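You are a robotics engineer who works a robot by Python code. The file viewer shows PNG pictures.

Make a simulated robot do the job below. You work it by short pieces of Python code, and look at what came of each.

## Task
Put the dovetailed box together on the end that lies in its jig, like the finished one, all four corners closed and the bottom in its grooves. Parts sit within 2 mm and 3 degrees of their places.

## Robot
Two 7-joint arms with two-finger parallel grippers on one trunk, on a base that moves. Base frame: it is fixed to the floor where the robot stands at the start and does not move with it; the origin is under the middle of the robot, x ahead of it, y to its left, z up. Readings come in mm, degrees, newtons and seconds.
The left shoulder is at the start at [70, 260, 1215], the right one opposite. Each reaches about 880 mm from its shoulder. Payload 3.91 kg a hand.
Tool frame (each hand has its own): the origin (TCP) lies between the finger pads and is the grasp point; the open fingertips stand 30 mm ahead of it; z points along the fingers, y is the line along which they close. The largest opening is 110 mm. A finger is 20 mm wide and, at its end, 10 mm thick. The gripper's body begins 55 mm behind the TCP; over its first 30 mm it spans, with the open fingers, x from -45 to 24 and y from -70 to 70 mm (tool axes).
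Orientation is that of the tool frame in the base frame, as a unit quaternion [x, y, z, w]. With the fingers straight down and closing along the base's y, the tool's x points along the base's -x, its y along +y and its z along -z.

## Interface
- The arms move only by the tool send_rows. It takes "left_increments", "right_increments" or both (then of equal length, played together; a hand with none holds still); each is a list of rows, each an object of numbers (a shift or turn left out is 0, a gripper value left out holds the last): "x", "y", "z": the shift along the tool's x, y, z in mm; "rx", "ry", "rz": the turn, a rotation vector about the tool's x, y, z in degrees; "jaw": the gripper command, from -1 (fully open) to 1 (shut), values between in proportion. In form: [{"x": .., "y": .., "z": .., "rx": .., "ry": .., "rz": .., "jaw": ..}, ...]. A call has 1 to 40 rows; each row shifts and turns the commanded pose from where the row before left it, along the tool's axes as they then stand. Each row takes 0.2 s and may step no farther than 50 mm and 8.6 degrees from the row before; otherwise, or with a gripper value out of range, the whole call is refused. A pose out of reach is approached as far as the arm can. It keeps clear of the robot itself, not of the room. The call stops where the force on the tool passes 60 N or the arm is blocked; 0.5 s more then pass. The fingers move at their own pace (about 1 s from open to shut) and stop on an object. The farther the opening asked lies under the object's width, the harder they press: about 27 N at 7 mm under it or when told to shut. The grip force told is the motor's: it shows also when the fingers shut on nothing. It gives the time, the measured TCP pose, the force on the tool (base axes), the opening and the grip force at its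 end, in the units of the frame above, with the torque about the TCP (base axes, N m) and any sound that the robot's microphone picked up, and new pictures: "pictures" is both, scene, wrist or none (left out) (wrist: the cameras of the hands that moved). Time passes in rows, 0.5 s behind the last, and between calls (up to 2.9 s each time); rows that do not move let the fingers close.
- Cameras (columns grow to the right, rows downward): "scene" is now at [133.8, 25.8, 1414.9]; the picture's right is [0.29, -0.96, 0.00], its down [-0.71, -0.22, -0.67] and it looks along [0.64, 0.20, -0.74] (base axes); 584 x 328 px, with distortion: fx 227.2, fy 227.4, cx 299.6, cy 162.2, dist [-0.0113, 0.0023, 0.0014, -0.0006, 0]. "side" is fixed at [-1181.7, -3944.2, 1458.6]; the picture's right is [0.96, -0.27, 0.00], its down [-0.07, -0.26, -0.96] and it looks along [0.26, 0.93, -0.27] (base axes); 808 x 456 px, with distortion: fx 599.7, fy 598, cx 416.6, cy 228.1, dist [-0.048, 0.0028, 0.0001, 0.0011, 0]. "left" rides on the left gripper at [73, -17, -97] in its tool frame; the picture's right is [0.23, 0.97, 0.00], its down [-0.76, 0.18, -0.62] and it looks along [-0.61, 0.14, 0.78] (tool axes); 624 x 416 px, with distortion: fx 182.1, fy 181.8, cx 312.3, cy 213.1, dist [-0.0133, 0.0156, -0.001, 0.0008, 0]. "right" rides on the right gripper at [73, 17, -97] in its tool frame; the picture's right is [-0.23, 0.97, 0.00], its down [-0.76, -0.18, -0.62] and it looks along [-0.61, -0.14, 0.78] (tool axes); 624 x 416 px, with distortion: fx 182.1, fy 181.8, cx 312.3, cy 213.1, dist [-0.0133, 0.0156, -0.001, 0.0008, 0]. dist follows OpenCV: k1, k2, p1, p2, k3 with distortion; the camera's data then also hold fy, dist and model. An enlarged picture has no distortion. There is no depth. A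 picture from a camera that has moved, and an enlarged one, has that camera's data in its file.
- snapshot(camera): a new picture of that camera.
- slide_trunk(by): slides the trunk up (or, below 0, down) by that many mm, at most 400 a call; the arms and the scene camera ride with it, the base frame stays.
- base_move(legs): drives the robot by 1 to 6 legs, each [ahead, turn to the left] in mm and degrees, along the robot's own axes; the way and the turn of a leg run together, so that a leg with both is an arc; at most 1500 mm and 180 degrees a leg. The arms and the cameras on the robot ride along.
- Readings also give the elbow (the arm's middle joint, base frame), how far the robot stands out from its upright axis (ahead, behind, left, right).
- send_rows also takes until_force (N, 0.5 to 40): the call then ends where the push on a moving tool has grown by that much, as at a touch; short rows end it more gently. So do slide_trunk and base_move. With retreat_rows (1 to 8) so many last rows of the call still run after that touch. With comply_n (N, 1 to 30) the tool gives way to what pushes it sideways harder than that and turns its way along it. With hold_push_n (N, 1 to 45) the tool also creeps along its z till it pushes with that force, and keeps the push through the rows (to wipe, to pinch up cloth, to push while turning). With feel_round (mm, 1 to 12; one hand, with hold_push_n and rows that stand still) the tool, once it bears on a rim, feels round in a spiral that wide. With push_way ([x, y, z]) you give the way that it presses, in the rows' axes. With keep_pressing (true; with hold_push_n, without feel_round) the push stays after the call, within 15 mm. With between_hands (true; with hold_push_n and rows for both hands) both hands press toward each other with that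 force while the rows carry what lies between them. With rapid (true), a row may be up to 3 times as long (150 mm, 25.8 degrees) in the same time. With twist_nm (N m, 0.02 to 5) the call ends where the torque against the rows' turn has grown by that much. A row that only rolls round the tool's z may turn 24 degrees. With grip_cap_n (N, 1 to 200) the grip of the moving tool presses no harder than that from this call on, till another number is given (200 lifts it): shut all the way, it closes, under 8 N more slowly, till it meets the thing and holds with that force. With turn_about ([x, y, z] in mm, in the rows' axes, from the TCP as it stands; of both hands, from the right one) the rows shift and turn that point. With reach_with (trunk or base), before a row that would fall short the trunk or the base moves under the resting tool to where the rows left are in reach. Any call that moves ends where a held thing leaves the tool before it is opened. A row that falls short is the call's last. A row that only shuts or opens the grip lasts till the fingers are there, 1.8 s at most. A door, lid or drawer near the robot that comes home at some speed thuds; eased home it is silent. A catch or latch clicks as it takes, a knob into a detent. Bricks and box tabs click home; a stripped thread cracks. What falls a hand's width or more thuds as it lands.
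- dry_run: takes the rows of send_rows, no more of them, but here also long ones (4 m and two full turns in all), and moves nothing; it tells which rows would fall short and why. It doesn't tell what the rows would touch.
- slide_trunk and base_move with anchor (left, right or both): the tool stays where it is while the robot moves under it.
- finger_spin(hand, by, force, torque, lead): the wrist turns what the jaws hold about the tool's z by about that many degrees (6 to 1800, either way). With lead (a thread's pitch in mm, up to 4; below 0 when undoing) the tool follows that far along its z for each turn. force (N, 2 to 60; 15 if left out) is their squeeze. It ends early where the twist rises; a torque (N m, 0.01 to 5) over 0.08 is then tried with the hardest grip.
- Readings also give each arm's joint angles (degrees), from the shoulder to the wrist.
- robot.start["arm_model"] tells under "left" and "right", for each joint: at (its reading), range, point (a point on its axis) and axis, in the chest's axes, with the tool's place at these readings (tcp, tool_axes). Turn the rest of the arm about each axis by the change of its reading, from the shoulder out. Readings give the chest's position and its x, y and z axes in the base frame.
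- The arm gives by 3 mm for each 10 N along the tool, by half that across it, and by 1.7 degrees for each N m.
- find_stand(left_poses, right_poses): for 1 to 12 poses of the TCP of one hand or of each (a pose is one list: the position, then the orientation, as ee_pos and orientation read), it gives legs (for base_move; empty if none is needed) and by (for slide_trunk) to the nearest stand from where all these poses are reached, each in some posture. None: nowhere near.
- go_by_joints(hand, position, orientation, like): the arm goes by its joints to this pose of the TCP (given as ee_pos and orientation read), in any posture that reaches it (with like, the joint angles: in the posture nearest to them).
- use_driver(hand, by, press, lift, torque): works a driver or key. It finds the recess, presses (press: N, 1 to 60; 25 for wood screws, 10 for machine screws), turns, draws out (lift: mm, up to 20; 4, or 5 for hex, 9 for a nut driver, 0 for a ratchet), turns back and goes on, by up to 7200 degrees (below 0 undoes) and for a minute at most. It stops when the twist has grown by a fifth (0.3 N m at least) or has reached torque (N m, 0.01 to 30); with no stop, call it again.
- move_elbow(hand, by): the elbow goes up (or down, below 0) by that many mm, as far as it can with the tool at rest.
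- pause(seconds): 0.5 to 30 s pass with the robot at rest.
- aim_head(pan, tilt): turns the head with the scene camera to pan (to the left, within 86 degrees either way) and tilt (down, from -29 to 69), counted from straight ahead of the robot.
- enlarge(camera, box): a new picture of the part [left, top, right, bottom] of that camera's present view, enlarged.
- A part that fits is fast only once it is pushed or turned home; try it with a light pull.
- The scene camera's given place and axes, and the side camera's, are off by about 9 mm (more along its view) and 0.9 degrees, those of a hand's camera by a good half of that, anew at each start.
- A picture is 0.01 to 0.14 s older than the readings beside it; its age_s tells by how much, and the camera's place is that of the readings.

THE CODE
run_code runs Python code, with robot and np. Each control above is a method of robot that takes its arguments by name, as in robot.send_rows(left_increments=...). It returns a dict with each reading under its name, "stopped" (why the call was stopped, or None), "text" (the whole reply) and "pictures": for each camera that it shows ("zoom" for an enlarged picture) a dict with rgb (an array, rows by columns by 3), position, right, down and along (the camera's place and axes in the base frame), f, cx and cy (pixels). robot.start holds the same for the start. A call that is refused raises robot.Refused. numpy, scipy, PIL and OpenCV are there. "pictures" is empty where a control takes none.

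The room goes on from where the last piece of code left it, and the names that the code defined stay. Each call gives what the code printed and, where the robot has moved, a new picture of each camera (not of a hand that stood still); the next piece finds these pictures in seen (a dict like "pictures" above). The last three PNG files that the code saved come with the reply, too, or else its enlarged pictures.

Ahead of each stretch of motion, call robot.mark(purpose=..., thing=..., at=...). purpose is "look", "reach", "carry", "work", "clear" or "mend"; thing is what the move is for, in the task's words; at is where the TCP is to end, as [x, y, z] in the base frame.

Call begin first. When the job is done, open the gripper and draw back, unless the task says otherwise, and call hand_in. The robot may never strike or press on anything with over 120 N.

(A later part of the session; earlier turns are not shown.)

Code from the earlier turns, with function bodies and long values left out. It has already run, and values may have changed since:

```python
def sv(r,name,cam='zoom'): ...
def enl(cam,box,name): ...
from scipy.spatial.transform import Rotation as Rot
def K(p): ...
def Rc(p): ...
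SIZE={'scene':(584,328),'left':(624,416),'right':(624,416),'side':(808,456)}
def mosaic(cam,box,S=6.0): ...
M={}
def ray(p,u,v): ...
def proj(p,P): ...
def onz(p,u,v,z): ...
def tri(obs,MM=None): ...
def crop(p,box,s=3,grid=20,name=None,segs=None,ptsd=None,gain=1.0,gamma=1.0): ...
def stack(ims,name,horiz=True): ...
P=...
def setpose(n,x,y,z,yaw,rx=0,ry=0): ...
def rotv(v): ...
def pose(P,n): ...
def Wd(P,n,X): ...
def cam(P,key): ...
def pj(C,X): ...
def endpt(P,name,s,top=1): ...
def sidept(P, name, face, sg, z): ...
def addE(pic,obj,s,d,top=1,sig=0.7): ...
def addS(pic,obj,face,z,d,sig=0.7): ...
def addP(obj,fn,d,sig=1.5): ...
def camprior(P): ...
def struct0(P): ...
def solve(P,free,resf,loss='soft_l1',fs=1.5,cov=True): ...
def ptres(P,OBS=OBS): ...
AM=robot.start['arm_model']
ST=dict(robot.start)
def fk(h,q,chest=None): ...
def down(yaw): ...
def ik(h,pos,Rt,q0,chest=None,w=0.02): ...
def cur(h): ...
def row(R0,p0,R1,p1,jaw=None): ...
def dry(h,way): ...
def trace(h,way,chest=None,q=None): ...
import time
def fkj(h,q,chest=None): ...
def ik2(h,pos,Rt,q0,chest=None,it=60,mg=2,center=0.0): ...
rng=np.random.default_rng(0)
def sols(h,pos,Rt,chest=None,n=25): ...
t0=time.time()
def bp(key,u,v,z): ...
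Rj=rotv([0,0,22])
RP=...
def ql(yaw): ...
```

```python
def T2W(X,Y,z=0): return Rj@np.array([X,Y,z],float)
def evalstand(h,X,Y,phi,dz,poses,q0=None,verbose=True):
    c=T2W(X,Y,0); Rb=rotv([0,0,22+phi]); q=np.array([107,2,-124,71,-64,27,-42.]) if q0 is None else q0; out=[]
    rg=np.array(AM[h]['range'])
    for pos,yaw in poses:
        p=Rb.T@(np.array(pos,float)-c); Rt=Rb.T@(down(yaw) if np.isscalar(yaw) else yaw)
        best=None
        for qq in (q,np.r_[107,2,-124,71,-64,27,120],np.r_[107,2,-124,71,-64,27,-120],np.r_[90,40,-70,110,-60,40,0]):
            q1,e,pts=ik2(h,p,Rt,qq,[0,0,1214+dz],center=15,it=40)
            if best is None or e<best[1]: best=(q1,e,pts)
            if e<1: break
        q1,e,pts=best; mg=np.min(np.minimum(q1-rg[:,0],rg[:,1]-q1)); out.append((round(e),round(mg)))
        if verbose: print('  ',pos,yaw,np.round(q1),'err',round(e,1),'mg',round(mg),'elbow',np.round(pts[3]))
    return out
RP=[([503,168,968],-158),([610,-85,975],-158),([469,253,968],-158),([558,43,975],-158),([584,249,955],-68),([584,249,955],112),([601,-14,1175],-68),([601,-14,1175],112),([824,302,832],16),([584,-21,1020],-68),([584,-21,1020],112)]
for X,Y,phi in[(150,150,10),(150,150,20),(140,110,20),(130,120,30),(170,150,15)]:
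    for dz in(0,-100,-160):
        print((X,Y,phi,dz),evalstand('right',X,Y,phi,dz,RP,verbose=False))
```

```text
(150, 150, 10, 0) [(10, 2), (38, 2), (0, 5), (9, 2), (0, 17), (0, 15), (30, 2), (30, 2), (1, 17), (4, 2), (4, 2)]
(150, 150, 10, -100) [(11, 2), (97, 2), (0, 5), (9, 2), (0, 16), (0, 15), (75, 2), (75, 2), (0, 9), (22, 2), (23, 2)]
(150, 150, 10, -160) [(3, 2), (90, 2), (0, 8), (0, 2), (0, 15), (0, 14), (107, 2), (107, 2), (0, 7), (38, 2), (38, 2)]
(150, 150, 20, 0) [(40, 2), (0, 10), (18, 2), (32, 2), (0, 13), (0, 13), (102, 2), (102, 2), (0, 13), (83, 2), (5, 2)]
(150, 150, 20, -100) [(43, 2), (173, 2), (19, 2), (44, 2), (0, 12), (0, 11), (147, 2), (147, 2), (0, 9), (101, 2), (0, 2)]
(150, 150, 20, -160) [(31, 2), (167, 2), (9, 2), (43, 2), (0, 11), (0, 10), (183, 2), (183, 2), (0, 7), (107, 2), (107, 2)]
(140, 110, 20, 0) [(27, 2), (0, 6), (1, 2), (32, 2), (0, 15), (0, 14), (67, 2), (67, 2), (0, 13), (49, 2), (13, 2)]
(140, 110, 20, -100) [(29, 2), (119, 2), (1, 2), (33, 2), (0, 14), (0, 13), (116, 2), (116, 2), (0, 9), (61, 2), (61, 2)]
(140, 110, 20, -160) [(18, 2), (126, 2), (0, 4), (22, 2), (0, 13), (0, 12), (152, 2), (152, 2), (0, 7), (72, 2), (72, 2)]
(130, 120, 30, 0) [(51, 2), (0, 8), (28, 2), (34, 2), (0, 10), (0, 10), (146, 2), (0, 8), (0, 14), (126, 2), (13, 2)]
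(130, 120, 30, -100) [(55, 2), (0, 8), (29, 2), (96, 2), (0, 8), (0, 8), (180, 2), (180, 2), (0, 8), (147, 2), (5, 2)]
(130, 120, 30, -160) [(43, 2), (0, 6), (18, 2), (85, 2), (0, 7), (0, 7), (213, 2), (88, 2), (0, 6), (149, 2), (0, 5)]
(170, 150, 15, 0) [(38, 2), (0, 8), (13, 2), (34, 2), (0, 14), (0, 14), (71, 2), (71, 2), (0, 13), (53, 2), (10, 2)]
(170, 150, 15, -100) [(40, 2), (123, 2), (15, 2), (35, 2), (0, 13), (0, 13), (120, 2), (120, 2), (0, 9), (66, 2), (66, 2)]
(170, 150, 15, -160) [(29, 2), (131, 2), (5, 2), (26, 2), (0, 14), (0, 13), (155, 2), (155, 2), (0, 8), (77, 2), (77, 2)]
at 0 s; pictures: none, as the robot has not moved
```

```python
def margin(h,p,zrel,seeds):
    rg=np.array(AM[h]['range']); best=(-1,None)
    for s in seeds:
      for yaw in(-158,):
        q,e,pts=ik2(h,np.array([p[0],p[1],1214+zrel],float),down(yaw),s,[0,0,1214],center=25,it=36)
        if e<1.5:
            mg=np.min(np.minimum(q-rg[:,0],rg[:,1]-q)[:6])
            if mg>best[0]: best=(mg,q)
    return best
seeds=[np.r_[107,2,-124,71,-64,27,-42.],np.r_[60,40,-90,110,-30,60,0.]]
t0=time.time()
for zrel in(-245,-390,-50):
    print('zrel',zrel,' y:',list(range(200,-501,-100)))
    for x in(760,720,660,580,500,420,350):
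        print(x,[int(margin('right',(x,y),zrel,seeds)[0]) for y in range(200,-501,-100)])
print(time.time()-t0)
```

```text
zrel -245  y: [200, 100, 0, -100, -200, -300, -400, -500]
760 [-1, -1, -1, -1, -1, -1, -1, -1]
720 [-1, -1, -1, -1, -1, -1, -1, -1]
660 [-1, -1, -1, 13, 12, 11, 9, -1]
580 [-1, -1, 15, 16, 15, 13, 11, 9]
500 [-1, 5, 18, 18, 16, 13, 10, 7]
420 [-1, 6, 20, 19, 16, 13, 8, 3]
350 [-1, 5, 18, 8, -1, -1, 6, 2]
zrel -390  y: [200, 100, 0, -100, -200, -300, -400, -500]
760 [-1, -1, -1, -1, -1, -1, -1, -1]
720 [-1, -1, -1, -1, -1, -1, -1, -1]
660 [-1, -1, -1, 14, 14, 16, 15, -1]
580 [-1, -1, 13, 17, 17, 17, 17, 17]
500 [-1, 3, 17, 18, 17, 17, 17, 17]
420 [-1, 5, 17, 17, 16, 16, 16, 17]
350 [-1, 3, 16, 17, 13, 13, 15, 17]
zrel -50  y: [200, 100, 0, -100, -200, -300, -400, -500]
760 [-1, -1, -1, -1, -1, -1, -1, -1]
720 [-1, -1, -1, -1, -1, -1, -1, -1]
660 [-1, -1, -1, -1, 3, -1, -1, -1]
580 [-1, -1, 10, 14, 12, 8, 4, -1]
500 [-1, 3, 18, 17, 13, 9, 4, 2]
420 [-1, 9, 21, 19, 15, 9, 2, -1]
350 [-1, 10, 22, 14, 6, 5, 2, -1]
10.799742698669434
at 0 s; pictures: none, as the robot has not moved
```

```python
from scipy.ndimage import map_coordinates, gaussian_filter1d
from scipy.spatial import cKDTree
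def prism(poly,z0,z1):
    n=len(poly); a=np.c_[poly,np.full(n,z0)]; b=np.c_[poly,np.full(n,z1)]; T=[]
    for i in range(n):
        j=(i+1)%n; T+=[[a[i],a[j],b[j]],[a[i],b[j],b[i]]]
    for i in range(1,n-1): T+=[[a[0],a[i],a[i+1]],[b[0],b[i],b[i+1]]]
    return T
def rect(x0,x1,y0,y1): return np.array([[x0,y0],[x1,y0],[x1,y1],[x0,y1]],float)
def pedges(poly,z0,z1,top=True,bot=True,vert=True):
    n=len(poly);E=[]
    for i in range(n):
        p,q=poly[i],poly[(i+1)%n]
        if top:E.append([[p[0],p[1],z1],[q[0],q[1],z1]])
        if bot:E.append([[p[0],p[1],z0],[q[0],q[1],z0]])
        if vert:E.append([[p[0],p[1],z0],[p[0],p[1],z1]])
    return E
ENAMES=['ns','nr','nt','mnt','mnr','mfr','mft','ft','fr','fs']
def kind(o): return 'SL' if o.startswith('SL') else 'SR' if o.startswith('SR') else 'E1' if o.startswith('E1') else 'E2' if o.startswith('E2') else 'B' if o.startswith('B') else o[:2]
def pins(P,sg):
    W,T=P['W'],P['T']; o,i=sg*T/2,-sg*T/2
    return [np.array([[-W/2,i],[-W/2+P['hi'],i],[-W/2+P['ho'],o],[-W/2,o]]),np.array([[-P['mi']/2,i],[P['mi']/2,i],[P['mo']/2,o],[-P['mo']/2,o]]),np.array([[W/2-P['hi'],i],[W/2,i],[W/2,o],[W/2-P['ho'],o]])]
def medges(P,o):
    k=kind(o)
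    if k in('E1','E2'):
        poly=[endpt(P,n,1)[:2] for n in ENAMES]+[endpt(P,n,-1)[:2] for n in ENAMES[::-1]]
        E=pedges(poly,0,P['Te'])
        if k=='E1':
            g=[endpt(P,'gn',1)[:2],endpt(P,'gf',1)[:2],endpt(P,'gf',-1)[:2],endpt(P,'gn',-1)[:2]]; E+=pedges(g,0,P['Te'],bot=False,vert=False)
    elif k in('SL','SR'):
        sg=1 if k=='SL' else -1; W,T,L,Te=P['W'],P['T'],P['L'],P['Te']; E=pedges(rect(-W/2,W/2,-T/2,T/2),Te,L-Te,False,False)
        pp=pins(P,sg)
        for p in pp: E+=pedges(p,L-Te,L,bot=False)+pedges(p,0,Te,top=False)
        for z in(Te,L-Te):
            for a,b in((pp[0][1],pp[1][0]),(pp[0][2],pp[1][3]),(pp[1][2],pp[2][3]),(pp[1][1],[W/2-P['g1'],-sg*T/2])): E.append([[a[0],a[1],z],[b[0],b[1],z]])
        for g in(P['g0'],P['g1']): E.append([[W/2-g,-sg*T/2,Te],[W/2-g,-sg*T/2,L-Te]])
    elif k=='B': E=pedges(rect(-P['Bt']/2,P['Bt']/2,-P['Bw']/2,P['Bw']/2),0,P['Bl'])
    elif k=='rk': E=pedges(rect(-P['rk_hx'],P['rk_hx'],-P['rk_hy'],P['rk_hy']),0,P['rk_t'],vert=False)
    elif k=='jg': E=pedges(rect(-P['jg_hx'],P['jg_hx'],-P['jg_hy'],P['jg_hy']),0,P['jg_t'],vert=False)
    return np.array(E,float)
def mtris(P,o):
    k=kind(o)
    if k in('E1','E2'):
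        W,E,T=P['W'],P['E'],P['Ts']; Tt=prism(rect(-W/2,W/2,-E/2+T,E/2-T),0,P['Te'])
        for s in(1,-1):
            for ns in(['nr','nt','mnt','mnr'],['mfr','mft','ft','fr']): Tt+=prism(np.array([endpt(P,n,s)[:2] for n in ns]),0,P['Te'])
    elif k in('SL','SR'):
        W,T,L,Te=P['W'],P['T'],P['L'],P['Te']; Tt=prism(rect(-W/2,W/2,-T/2,T/2),Te,L-Te)
        for p in pins(P,1 if k=='SL' else -1): Tt+=prism(p,L-Te,L)+prism(p,0,Te)
    elif k=='B': Tt=prism(rect(-P['Bt']/2,P['Bt']/2,-P['Bw']/2,P['Bw']/2),0,P['Bl'])
    elif k=='rk':
        Tt=prism(rect(-P['rk_hx'],P['rk_hx'],-P['rk_hy'],P['rk_hy']),0,P['rk_t'])
        for y in(45.3,-45.3):
            for s in(1,-1): Tt+=prism(rect(-44.5-35,-44.5+35,y+s*6.6,y+s*19.5),0,P['rk_t']+27)
        for s in(1,-1): Tt+=prism(rect(61+s*2.6,61+s*16,-76,76),0,P['rk_t']+27)
    elif k=='jg':
        Tt=prism(rect(-P['jg_hx'],P['jg_hx'],-P['jg_hy'],P['jg_hy']),0,P['jg_t'])
        for s in(1,-1): Tt+=prism(rect(s*29.4,s*46,-53,53),0,P['jg_t']+7.5)+prism(rect(-30,30,s*75.7,s*92),0,P['jg_t']+7.5)
    return np.array(Tt,float)
def visible(o,X,Tr,eps=0.35):
    vis=np.ones(len(X),bool); e1=Tr[:,1]-Tr[:,0]; e2=Tr[:,2]-Tr[:,0]; s=o-Tr[:,0]; q=np.cross(s,e1); n=np.cross(e1,e2); m=np.cross(e2,s); tn=(e2*q).sum(1)
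    D=X-o; Ln=np.linalg.norm(D,axis=1); D=D/Ln[:,None]
    det=-D@n.T; det[np.abs(det)<1e-9]=1e-9
    u=(D@m.T)/det; v=(D@q.T)/det; t=tn[None]/det
    return ~((u>1e-4)&(v>1e-4)&(u+v<1-1e-4)&(t>1)&(t<Ln[:,None]-eps)).any(1)
def samples(P,key,objs,occ=(),step=4):
    C=cam(P,key); h,w=M[key]['rgb'].shape[:2]; out=[]
    Tr=np.concatenate([Wd(P,o,mtris(P,o)) for o in list(objs)+list(occ)])
    for o in objs:
        E=Wd(P,o,medges(P,o))
        for i,(a,b) in enumerate(E):
            if min(((a-C[1])@C[0][2]),((b-C[1])@C[0][2]))<15: continue
            A,B=pj(C,[a,b]); Lp=np.linalg.norm(B-A)
            if Lp<7: continue
            n=int(min(max((Lp-5)/step,1),60)); ts=(2.5+(Lp-5)*(np.arange(n)+.5)/n)/Lp
            X=a+(b-a)*ts[:,None]; uv=pj(C,X); ok=(uv[:,0]>9)&(uv[:,0]<w-10)&(uv[:,1]>9)&(uv[:,1]<h-10)
            for x,u in zip(X[ok],uv[ok]): out.append((o,i,x,u,(B-A)/Lp))
    if not out: return []
    v=visible(C[1],np.array([s[2] for s in out]),Tr); return [s for s,k in zip(out,v) if k]
def measure(P,key,objs,occ=(),r=3,thr=3.0,use=None):
    S=samples(P,key,objs,occ)
    if not S: return []
    img=M[key]['rgb'].astype(np.float32); uv=np.array([s[3] for s in S]); tg=np.array([s[4] for s in S]); nr=np.c_[-tg[:,1],tg[:,0]]
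    off=np.arange(-r-4,r+4.01,.5); al=np.array([-1.5,-.5,.5,1.5])
    Q=uv[:,None,None]+off[None,:,None,None]*nr[:,None,None]+al[None,None,:,None]*tg[:,None,None]
    pr=np.stack([map_coordinates(img[...,c],[Q[...,1],Q[...,0]],order=1,mode='nearest').mean(2) for c in range(3)],-1)
    g=np.linalg.norm(gaussian_filter1d(pr,1.6,axis=1,order=1),axis=2)*2
    tree=cKDTree(uv); out=[]; mk=M[key].get('mask')
    for k,s in enumerate(S):
        if use is not None and s[0] not in use: continue
        if mk is not None and mk[int(uv[k,1]),int(uv[k,0])]: continue
        if any((S[j][0],S[j][1])!=(s[0],s[1]) and abs(tg[j]@tg[k])>.9 and abs((uv[j]-uv[k])@nr[k])>0.6 for j in tree.query_ball_point(uv[k],4.0)): continue
        gg=g[k]; c=[i for i in range(8,len(off)-8) if gg[i]>=gg[i-1] and gg[i]>gg[i+1] and gg[i]>thr]
        if not c: continue
        i=max(c,key=lambda i:gg[i]*np.exp(-.5*(off[i]/r)**2))
        ca,cb=pr[k,i-7],pr[k,i+7]
        grey=lambda c:(c[0]<c[2]*1.08+1) and (c[1]<c[0]*1.18+1) and c.max()>28
        wood=lambda c:c[0]>c[2]*1.15 and c[0]>c[1]
        if grey(ca) or grey(cb) or not(wood(ca) or wood(cb)): continue
        d=off[i]+.25*(gg[i-1]-gg[i+1])/(gg[i-1]-2*gg[i]+gg[i+1])
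        out.append((s[0],s[1],uv[k]+d*nr[k],gg[i]))
    return out
def pack(key,ms,sig=0.35,neff=3):
    out=[]
    for o in sorted(set(m[0] for m in ms)):
        mm=[m for m in ms if m[0]==o]; idx=np.array([m[1] for m in mm]); cnt=np.bincount(idx)[idx]; gs=np.array([m[3] for m in mm])
        out.append((key,o,idx,np.array([m[2] for m in mm]),1/(sig*np.sqrt(1+(6/gs)**2)),np.sqrt(np.minimum(1,neff*np.maximum(1,cnt/12)/cnt))))
    return out
def eres(P,packs,raw=False):
    Cs={};Es={};r=[]
    for key,o,idx,uv,w,wn in packs:
        if key not in Cs: Cs[key]=cam(P,key)
        if o not in Es: Es[o]=Wd(P,o,medges(P,o))
        E=Es[o][idx]; A=pj(Cs[key],E[:,0]);B=pj(Cs[key],E[:,1]); t=B-A; t/=np.linalg.norm(t,axis=1)[:,None]
        d=(uv-A)[:,1]*t[:,0]-(uv-A)[:,0]*t[:,1]
        if raw: r.append(d)
        else:
            e=d*w; r.append(wn*np.sign(e)*np.sqrt(4*np.log1p(e*e/4)))
    return r if raw else np.concatenate(r)
def overlay(P,key,objs,occ=(),box=None,s=1,name=None,packs=None,gamma=.8,grid=0):
    S=samples(P,key,objs,occ,step=3); segs=[(x[3]-x[4]*.8,x[3]+x[4]*.8,(0,255,255)) for x in S]
    h,w=M[key]['rgb'].shape[:2]
    pd=[(u,(255,0,0)) for pk in packs if pk[0]==key for u in pk[3]] if packs else None
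    return crop(M[key],box or [0,0,w,h],s,grid=grid,name=name,segs=segs,ptsd=pd,gamma=gamma)
ALL0=['SL','SR','E1','E2','B','rk','jg']
VIEWS={k:ALL0 for k in('s0','r0','l0')}; VIEWS['r0j']=['E1','jg']; VIEWS['l0e']=['E2']
t0=time.time()
for rr in(3,2):
    PK=sum([pack(k,measure(P,k,v,r=rr)) for k,v in VIEWS.items()],[])
    s,sd=solve(P,list(P),lambda Q:np.r_[eres(Q,PK),0.5*ptres(Q),camprior(Q),struct0(Q)],loss='linear')
print(time.time()-t0)
def show(keys=None): print(' '.join(f'{k}={P[k]:.2f}({sd.get(k,0):.2f})' for k in (keys or sd)))
show()
for pk,d in zip(PK,eres(P,PK,True)): print(pk[0],pk[1],len(d),round(float(np.median(np.abs(d))),2),end=' | ')
overlay(P,'s0',ALL0,s=1.4,name='c1.png'); overlay(P,'l0',ALL0,name='c2.png'); overlay(P,'r0',ALL0,name='c3.png');
```

```text
53.946059703826904
W=58.19(0.46) T=11.74(0.09) Te=11.95(0.10) L=191.11(1.53) E=150.79(1.21) hi=7.90(0.07) ho=5.93(0.05) mi=11.96(0.10) mo=8.00(0.08) Hi=8.28(0.09) Ho=6.41(0.07) Mi=12.77(0.16) Mo=8.74(0.12) Ts=12.03(0.10) g0=10.03(0.08) g1=14.74(0.12) gd=5.00(0.10) Bw=135.59(1.09) Bl=176.08(1.41) Bt=4.00(0.06) zt=799.62(4.28) rk_hx=90.42(0.72) rk_hy=90.40(0.72) rk_t=5.09(0.08) jg_hx=60.25(0.48) jg_hy=110.51(0.89) jg_t=10.73(0.11) SL_x=469.08(2.68) SL_y=252.56(2.01) SL_z=804.93(4.25) SL_yaw=22.00(0.20) SL_rx=0.05(0.02) SL_ry=-0.01(0.03) SR_x=503.17(2.81) SR_y=168.24(1.93) SR_z=804.67(4.25) SR_yaw=21.94(0.20) SR_rx=0.03(0.03) SR_ry=-0.02(0.03) E1_x=584.91(3.29) E1_y=-21.03(2.54) E1_z=810.61(4.21) E1_yaw=21.92(0.20) E1_rx=-0.00(0.02) E1_ry=-0.03(0.02) E2_x=826.81(4.85) E2_y=303.24(2.72) E2_z=799.28(4.29) E2_yaw=106.22(0.20) E2_rx=0.00(0.02) E2_ry=-0.00(0.02) B_x=584.15(3.25) B_y=250.02(2.13) B_z=804.71(4.25) B_yaw=21.82(0.20) B_rx=0.01(0.03) B_ry=0.04(0.04) rk_x=527.87(2.94) rk_y=227.38(2.01) rk_z=799.60(4.28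) rk_yaw=21.98(0.20) rk_rx=0.00(0.02) rk_ry=-0.01(0.02) jg_x=584.74(3.28) jg_y=-21.06(2.55) jg_z=799.62(4.28) jg_yaw=21.97(0.20) jg_rx=0.02(0.02) jg_ry=0.01(0.02) scene_tx=3.95(2.12) scene_ty=-5.69(1.85) scene_tz=12.92(3.56) scene_rx=-0.37(0.02) scene_ry=-0.25(0.14) scene_rz=0.53(0.15) scene_f=-0.16(0.15) left_tx=0.65(2.59) left_ty=1.00(2.01) left_tz=-2.54(3.10) left_rx=-0.30(0.02) left_ry=-0.01(0.12) left_rz=0.25(0.16) left_f=-0.08(0.06) right_tx=-0.69(2.49) right_ty=-2.55(1.90) right_tz=-1.19(2.94) right_rx=-0.23(0.02) right_ry=0.05(0.13) right_rz=-0.29(0.16) right_f=0.25(0.05)
s0 B 183 0.1 | s0 E1 201 0.15 | s0 E2 40 0.08 | s0 SL 227 0.11 | s0 SR 179 0.12 | s0 jg 155 0.08 | s0 rk 235 0.11 | r0 B 103 0.07 | r0 E1 289 0.36 | r0 SL 404 0.11 | r0 SR 327 0.13 | r0 jg 214 0.11 | r0 rk 143 0.15 | l0 B 126 0.09 | l0 E1 42 0.12 | l0 E2 107 0.32 | l0 SL 443 0.2 | l0 SR 375 0.18 | l0 jg 112 0.05 | l0 rk 201 0.09 | r0j E1 381 0.17 | r0j jg 235 0.06 | l0e E2 130 0.21 |
at 0 s; pictures: c1.png, c2.png, c3.png
```

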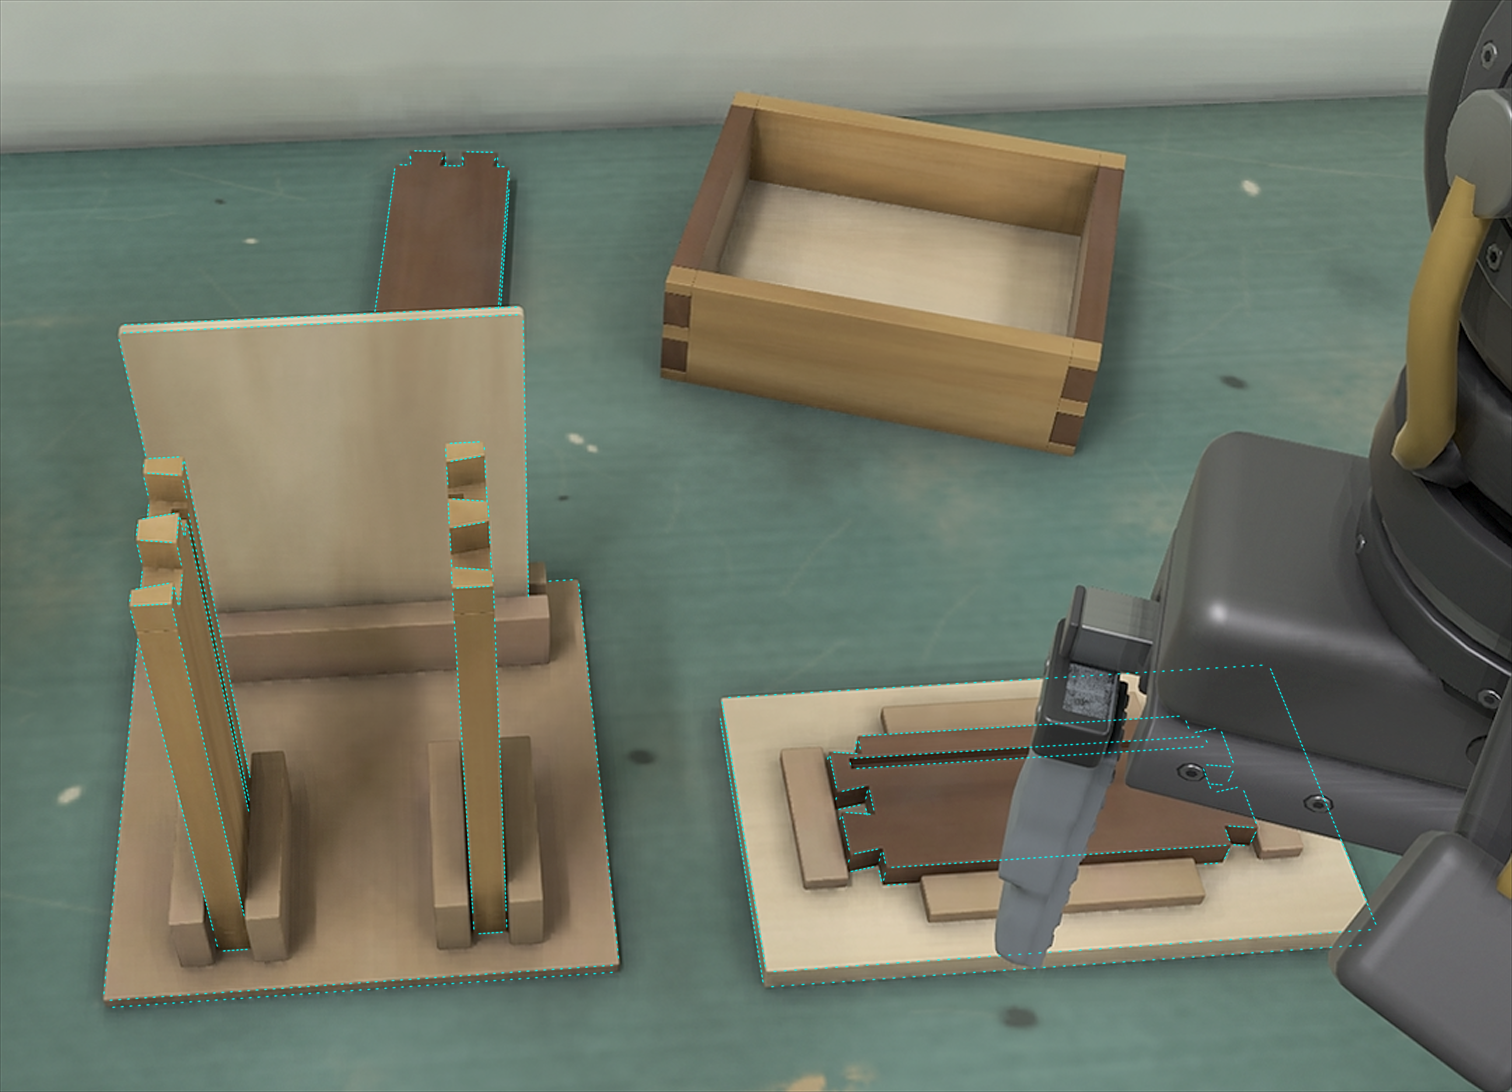

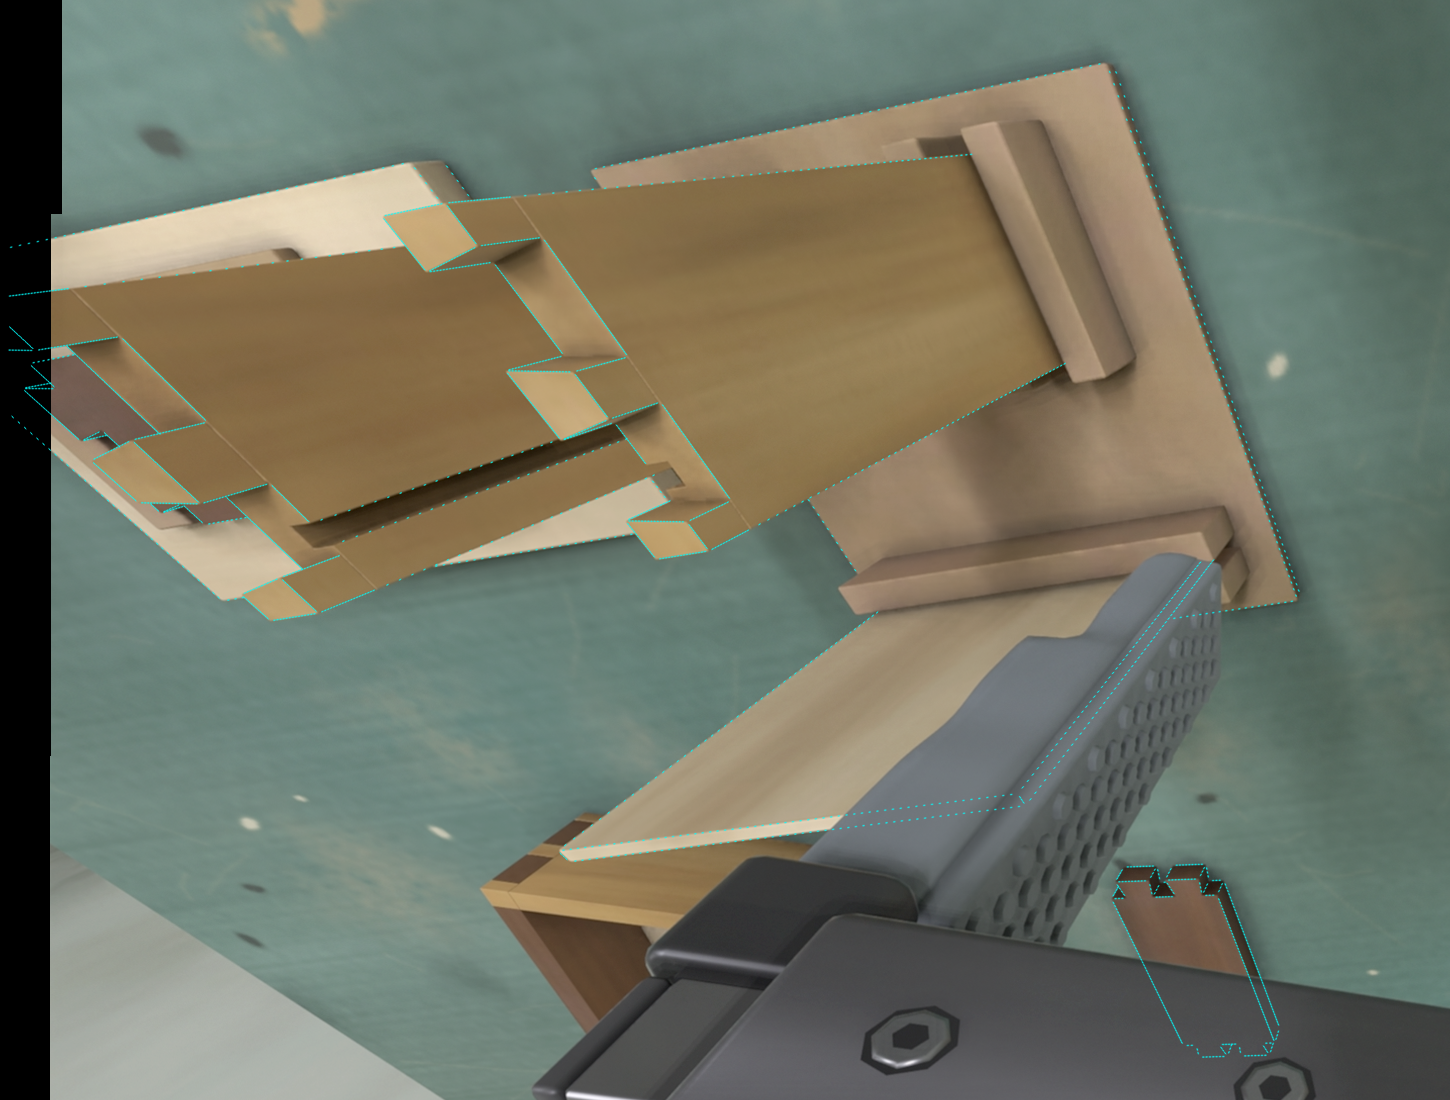

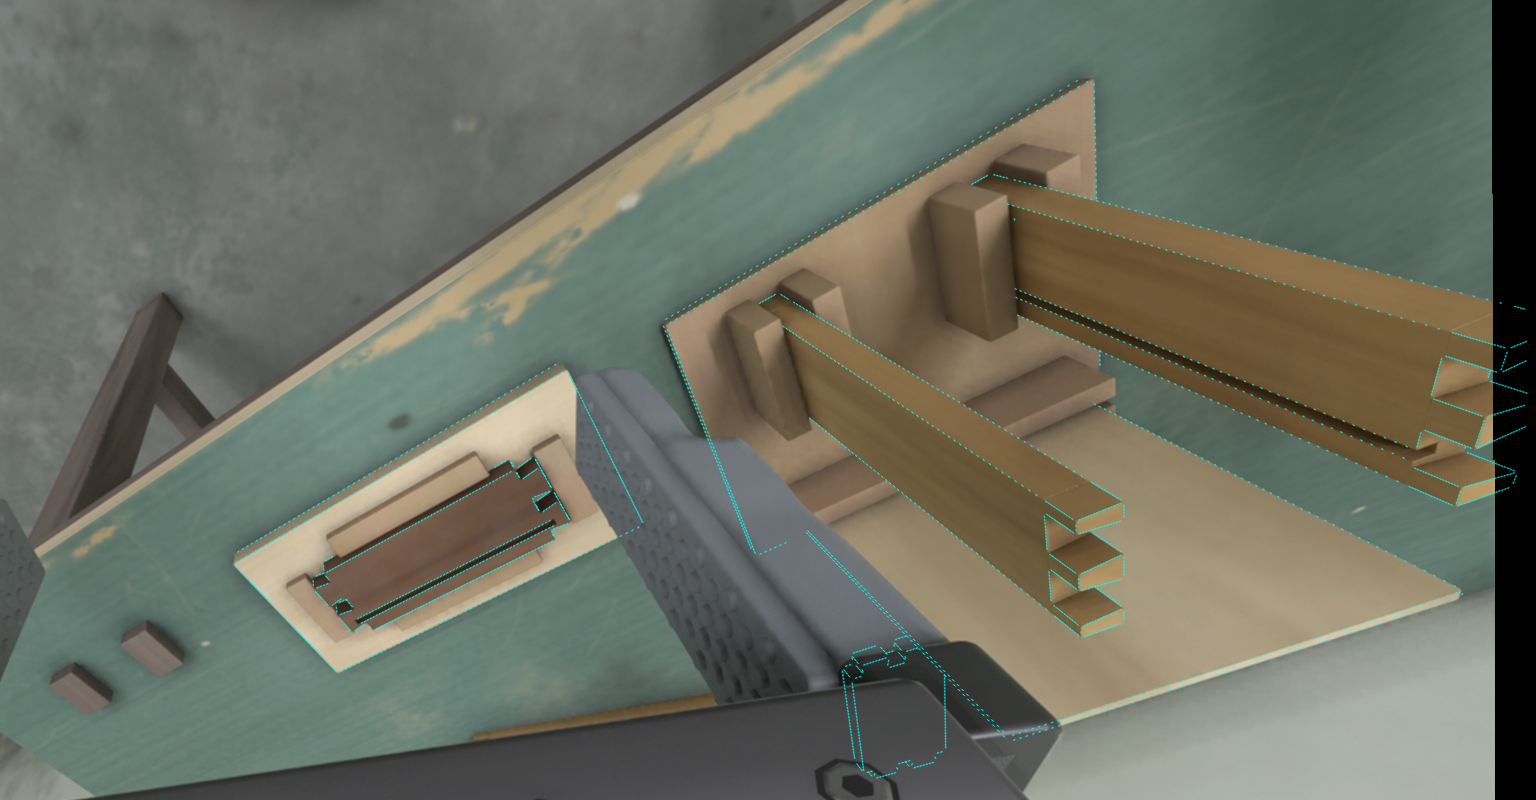

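```python
def upd(r,pr=True):
    global LAST
    LAST=r
    for k,v in r.items():
        if k not in('pictures','text'): ST[k]=v
    if pr: print(r['text'])
    return r
robot.mark(purpose='reach',thing='right side in the rack',at=[503,168,968])
r=upd(robot.base_move(legs=[[55,30]]))
```

```text
time_s: 2.0
left_ee_pos: [234.1, 618.9, 1070.2]
left_orientation: [-0.257, 0.966, 0.0, -0.001]
left_force: [0.2, -0.3, 1.0]
left_torque: [0.01, 0.01, 0.01]
left_width: 109.9
left_finger_force: 0.0
left_joint angles: [-34.6, 134.1, 25.1, 112.0, -59.5, 25.7, 141.9]
left_elbow: [7.9, 590.6, 1424.3]
right_ee_pos: [416.0, 145.6, 1079.3]
right_orientation: [-0.258, 0.966, 0.0, 0.0]
right_force: [-0.5, -0.2, 0.1]
right_torque: [0.02, 0.03, 0.0]
right_width: 110.1
right_finger_force: 0.0
right_joint angles: [111.2, 11.0, -86.7, 124.9, -83.7, 21.2, -154.4]
right_elbow: [563.9, -39.6, 1351.1]
trunk travel left (down, up): [-725.0, 215.0]
robot x, y, heading: [55.1, 13.7, 29.7]
stands out: [514.0, 284.0, 606.0, 371.0]
chest position: [52.4, 12.4, 1215.0]
chest axes: [[0.8675, 0.4974, -0.0001], [-0.4974, 0.8675, 0.0006], [0.0004, -0.0005, 1.0]]
head pan, tilt: [17.0, 47.9]
at 2 s; pictures: scene, right, left, side
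```

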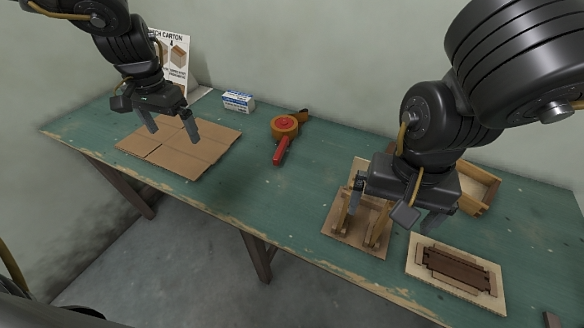

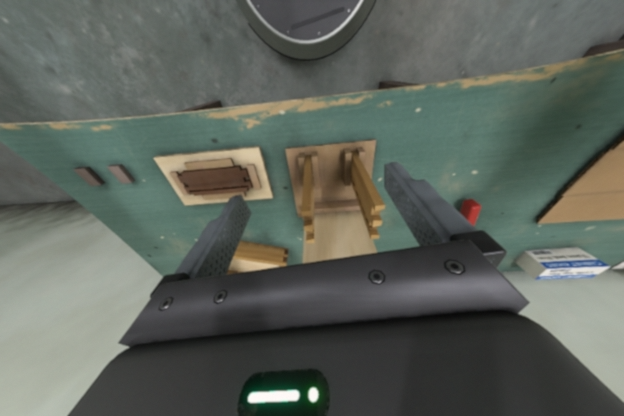

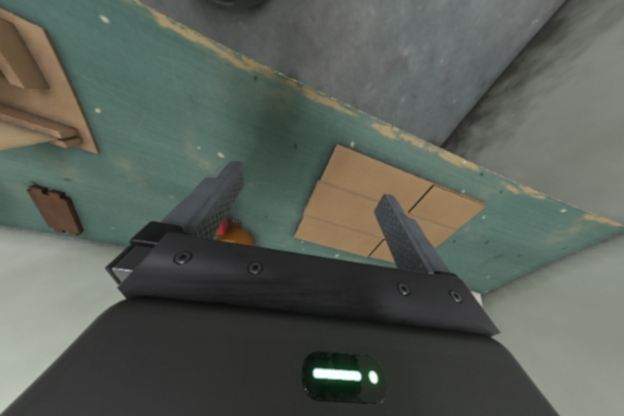

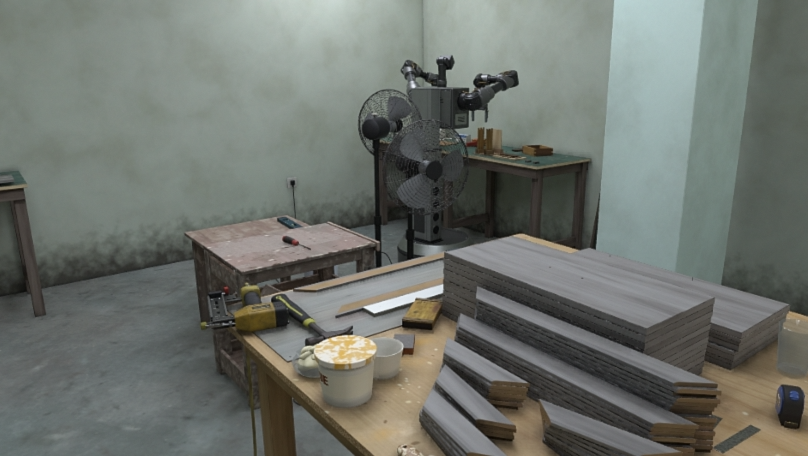

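```python
class Tr(dict):
    def __init__(s,d): super().__init__(d); s.used=set()
    def __getitem__(s,k): s.used.add(k); return dict.__getitem__(s,k)
_ec={}
DIMS=['W','T','Te','L','E','hi','ho','mi','mo','Hi','Ho','Mi','Mo','Ts','g0','g1','gd','Bw','Bl','Bt','rk_hx','rk_hy','rk_t','jg_hx','jg_hy','jg_t']
_medges=medges if '_medges' not in globals() else _medges
KD={}
def medges(P,o):
    k=kind(o)
    if k not in KD:
        t=Tr(P); _medges(t,o); KD[k]=sorted(t.used)
    key=(k,)+tuple(P[d] for d in KD[k])
    if key not in _ec:
        if len(_ec)>3000:_ec.clear()
        _ec[key]=_medges(P,o)
    return _ec[key]
def gn(P,free,blocks,it=6):
    fi={k:i for i,k in enumerate(free)}; deps=[]
    for b in blocks:
        t=Tr(P); b(t); deps.append([k for k in t.used if k in fi])
    act=[(b,d) for b,d in zip(blocks,deps) if d]; lam=1e-6
    cost=lambda Q:sum(float((np.asarray(b(Q))**2).sum()) for b,d in act)
    c0=cost(P)
    for n in range(it):
        H=np.zeros((len(free),)*2); g=np.zeros(len(free))
        for b,d in act:
            r0=np.asarray(b(P),float); J=np.empty((len(r0),len(d)))
            for j,k in enumerate(d):
                v=P[k]; P[k]=v+1e-4; J[:,j]=(np.asarray(b(P),float)-r0)/1e-4; P[k]=v
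            ix=[fi[k] for k in d]; H[np.ix_(ix,ix)]+=J.T@J; g[ix]+=J.T@r0
        H+=1e-6*np.eye(len(free))
        for tr in range(6):
            dx=-np.linalg.solve(H+lam*1e-3*np.diag(np.diag(H)),g); Q=dict(P)
            for k,v in zip(free,dx): Q[k]=P[k]+float(v)
            c1=cost(Q)
            if c1<c0: P.update(Q); lam/=5; break
            lam=lam*30+1e-4
        else: break
        done=c0-c1<0.05; c0=c1
        if done: break
    global COV
    COV=(free,np.linalg.inv(H))
    return c0,dict(zip(free,np.sqrt(np.diag(COV[1]))))
GK=('dx','dy','dz','ax','ay','az'); GP={}
def addgrp(key,g,sig=(.7,.7,.7,.12,.12,.12),pivot=None):
    M[key]['grp']=g
    if pivot is not None: M[key]['pivot']=np.array(pivot,float)
    if g not in GP:
        GP[g]=sig
        for k in GK: P[g+'_'+k]=0.
def gblocks(): return [(lambda Q,g=g,s=s:[Q[g+'_'+k]/x for k,x in zip(GK,s)]) for g,s in GP.items()]
def shot(key,camn,box=None,objs=None,S=6,pad=12,sig=None,X=None):
    if box is None:
        p=robot.snapshot(camera=camn)['pictures'][camn]; M['_t']=dict(p,cam=camn)
        if X is None: X=np.concatenate([Wd(P,o,medges(P,o)).reshape(-1,3) for o in objs])
        uv=pj(cam(P,'_t'),X); W_,H_=SIZE[camn]
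        box=[int(max(uv[:,0].min()-pad,0)),int(max(uv[:,1].min()-pad,0)),int(min(uv[:,0].max()+pad,W_)),int(min(uv[:,1].max()+pad,H_ if camn=='scene' else 300))]
    M[key]=mosaic(camn,box,S); M[key]['st']={k:v for k,v in ST.items()}
    piv=ST['chest position'] if camn=='scene' else ST[camn+'_ee_pos']
    addgrp(key,key+'G',sig or ((.8,.8,.8,.08,.08,.1) if camn=='scene' else (.7,.7,.7,.12,.12,.12)),piv)
    print(key,box,M[key]['rgb'].shape); return M[key]
# start pictures: a looser tie, for the drive's odometry
for k,g,pv in(('s0','s0G',robot.start['chest position']),('r0','r0G',robot.start['right_ee_pos']),('r0j','r0G',robot.start['right_ee_pos']),('l0','l0G',robot.start['left_ee_pos']),('l0e','l0G',robot.start['left_ee_pos'])): addgrp(k,g,(1.2,1.2,.7,.12,.12,.2),pv)
shot('s1','scene',objs=ALL0); shot('r1','right',objs=['SL','SR','E1','rk','jg']); shot('l1','left',[0,0,110,245],S=5)
VIEWS['s1']=ALL0; VIEWS['r1']=['SL','SR','E1','B','rk','jg']; VIEWS['l1']=['E2','rk','B']
overlay(P,'s1',ALL0,name='c1.png'); overlay(P,'r1',ALL0,name='c2.png'); overlay(P,'l1',ALL0,name='c3.png',s=.7);
```

```text
s1 [307, 128, 519, 328] (1200, 1272, 3)
r1 [142, 127, 399, 256] (774, 1542, 3)
l1 [0, 0, 110, 245] (1225, 550, 3)
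at 2 s; pictures: c1.png, c2.png, c3.png
```

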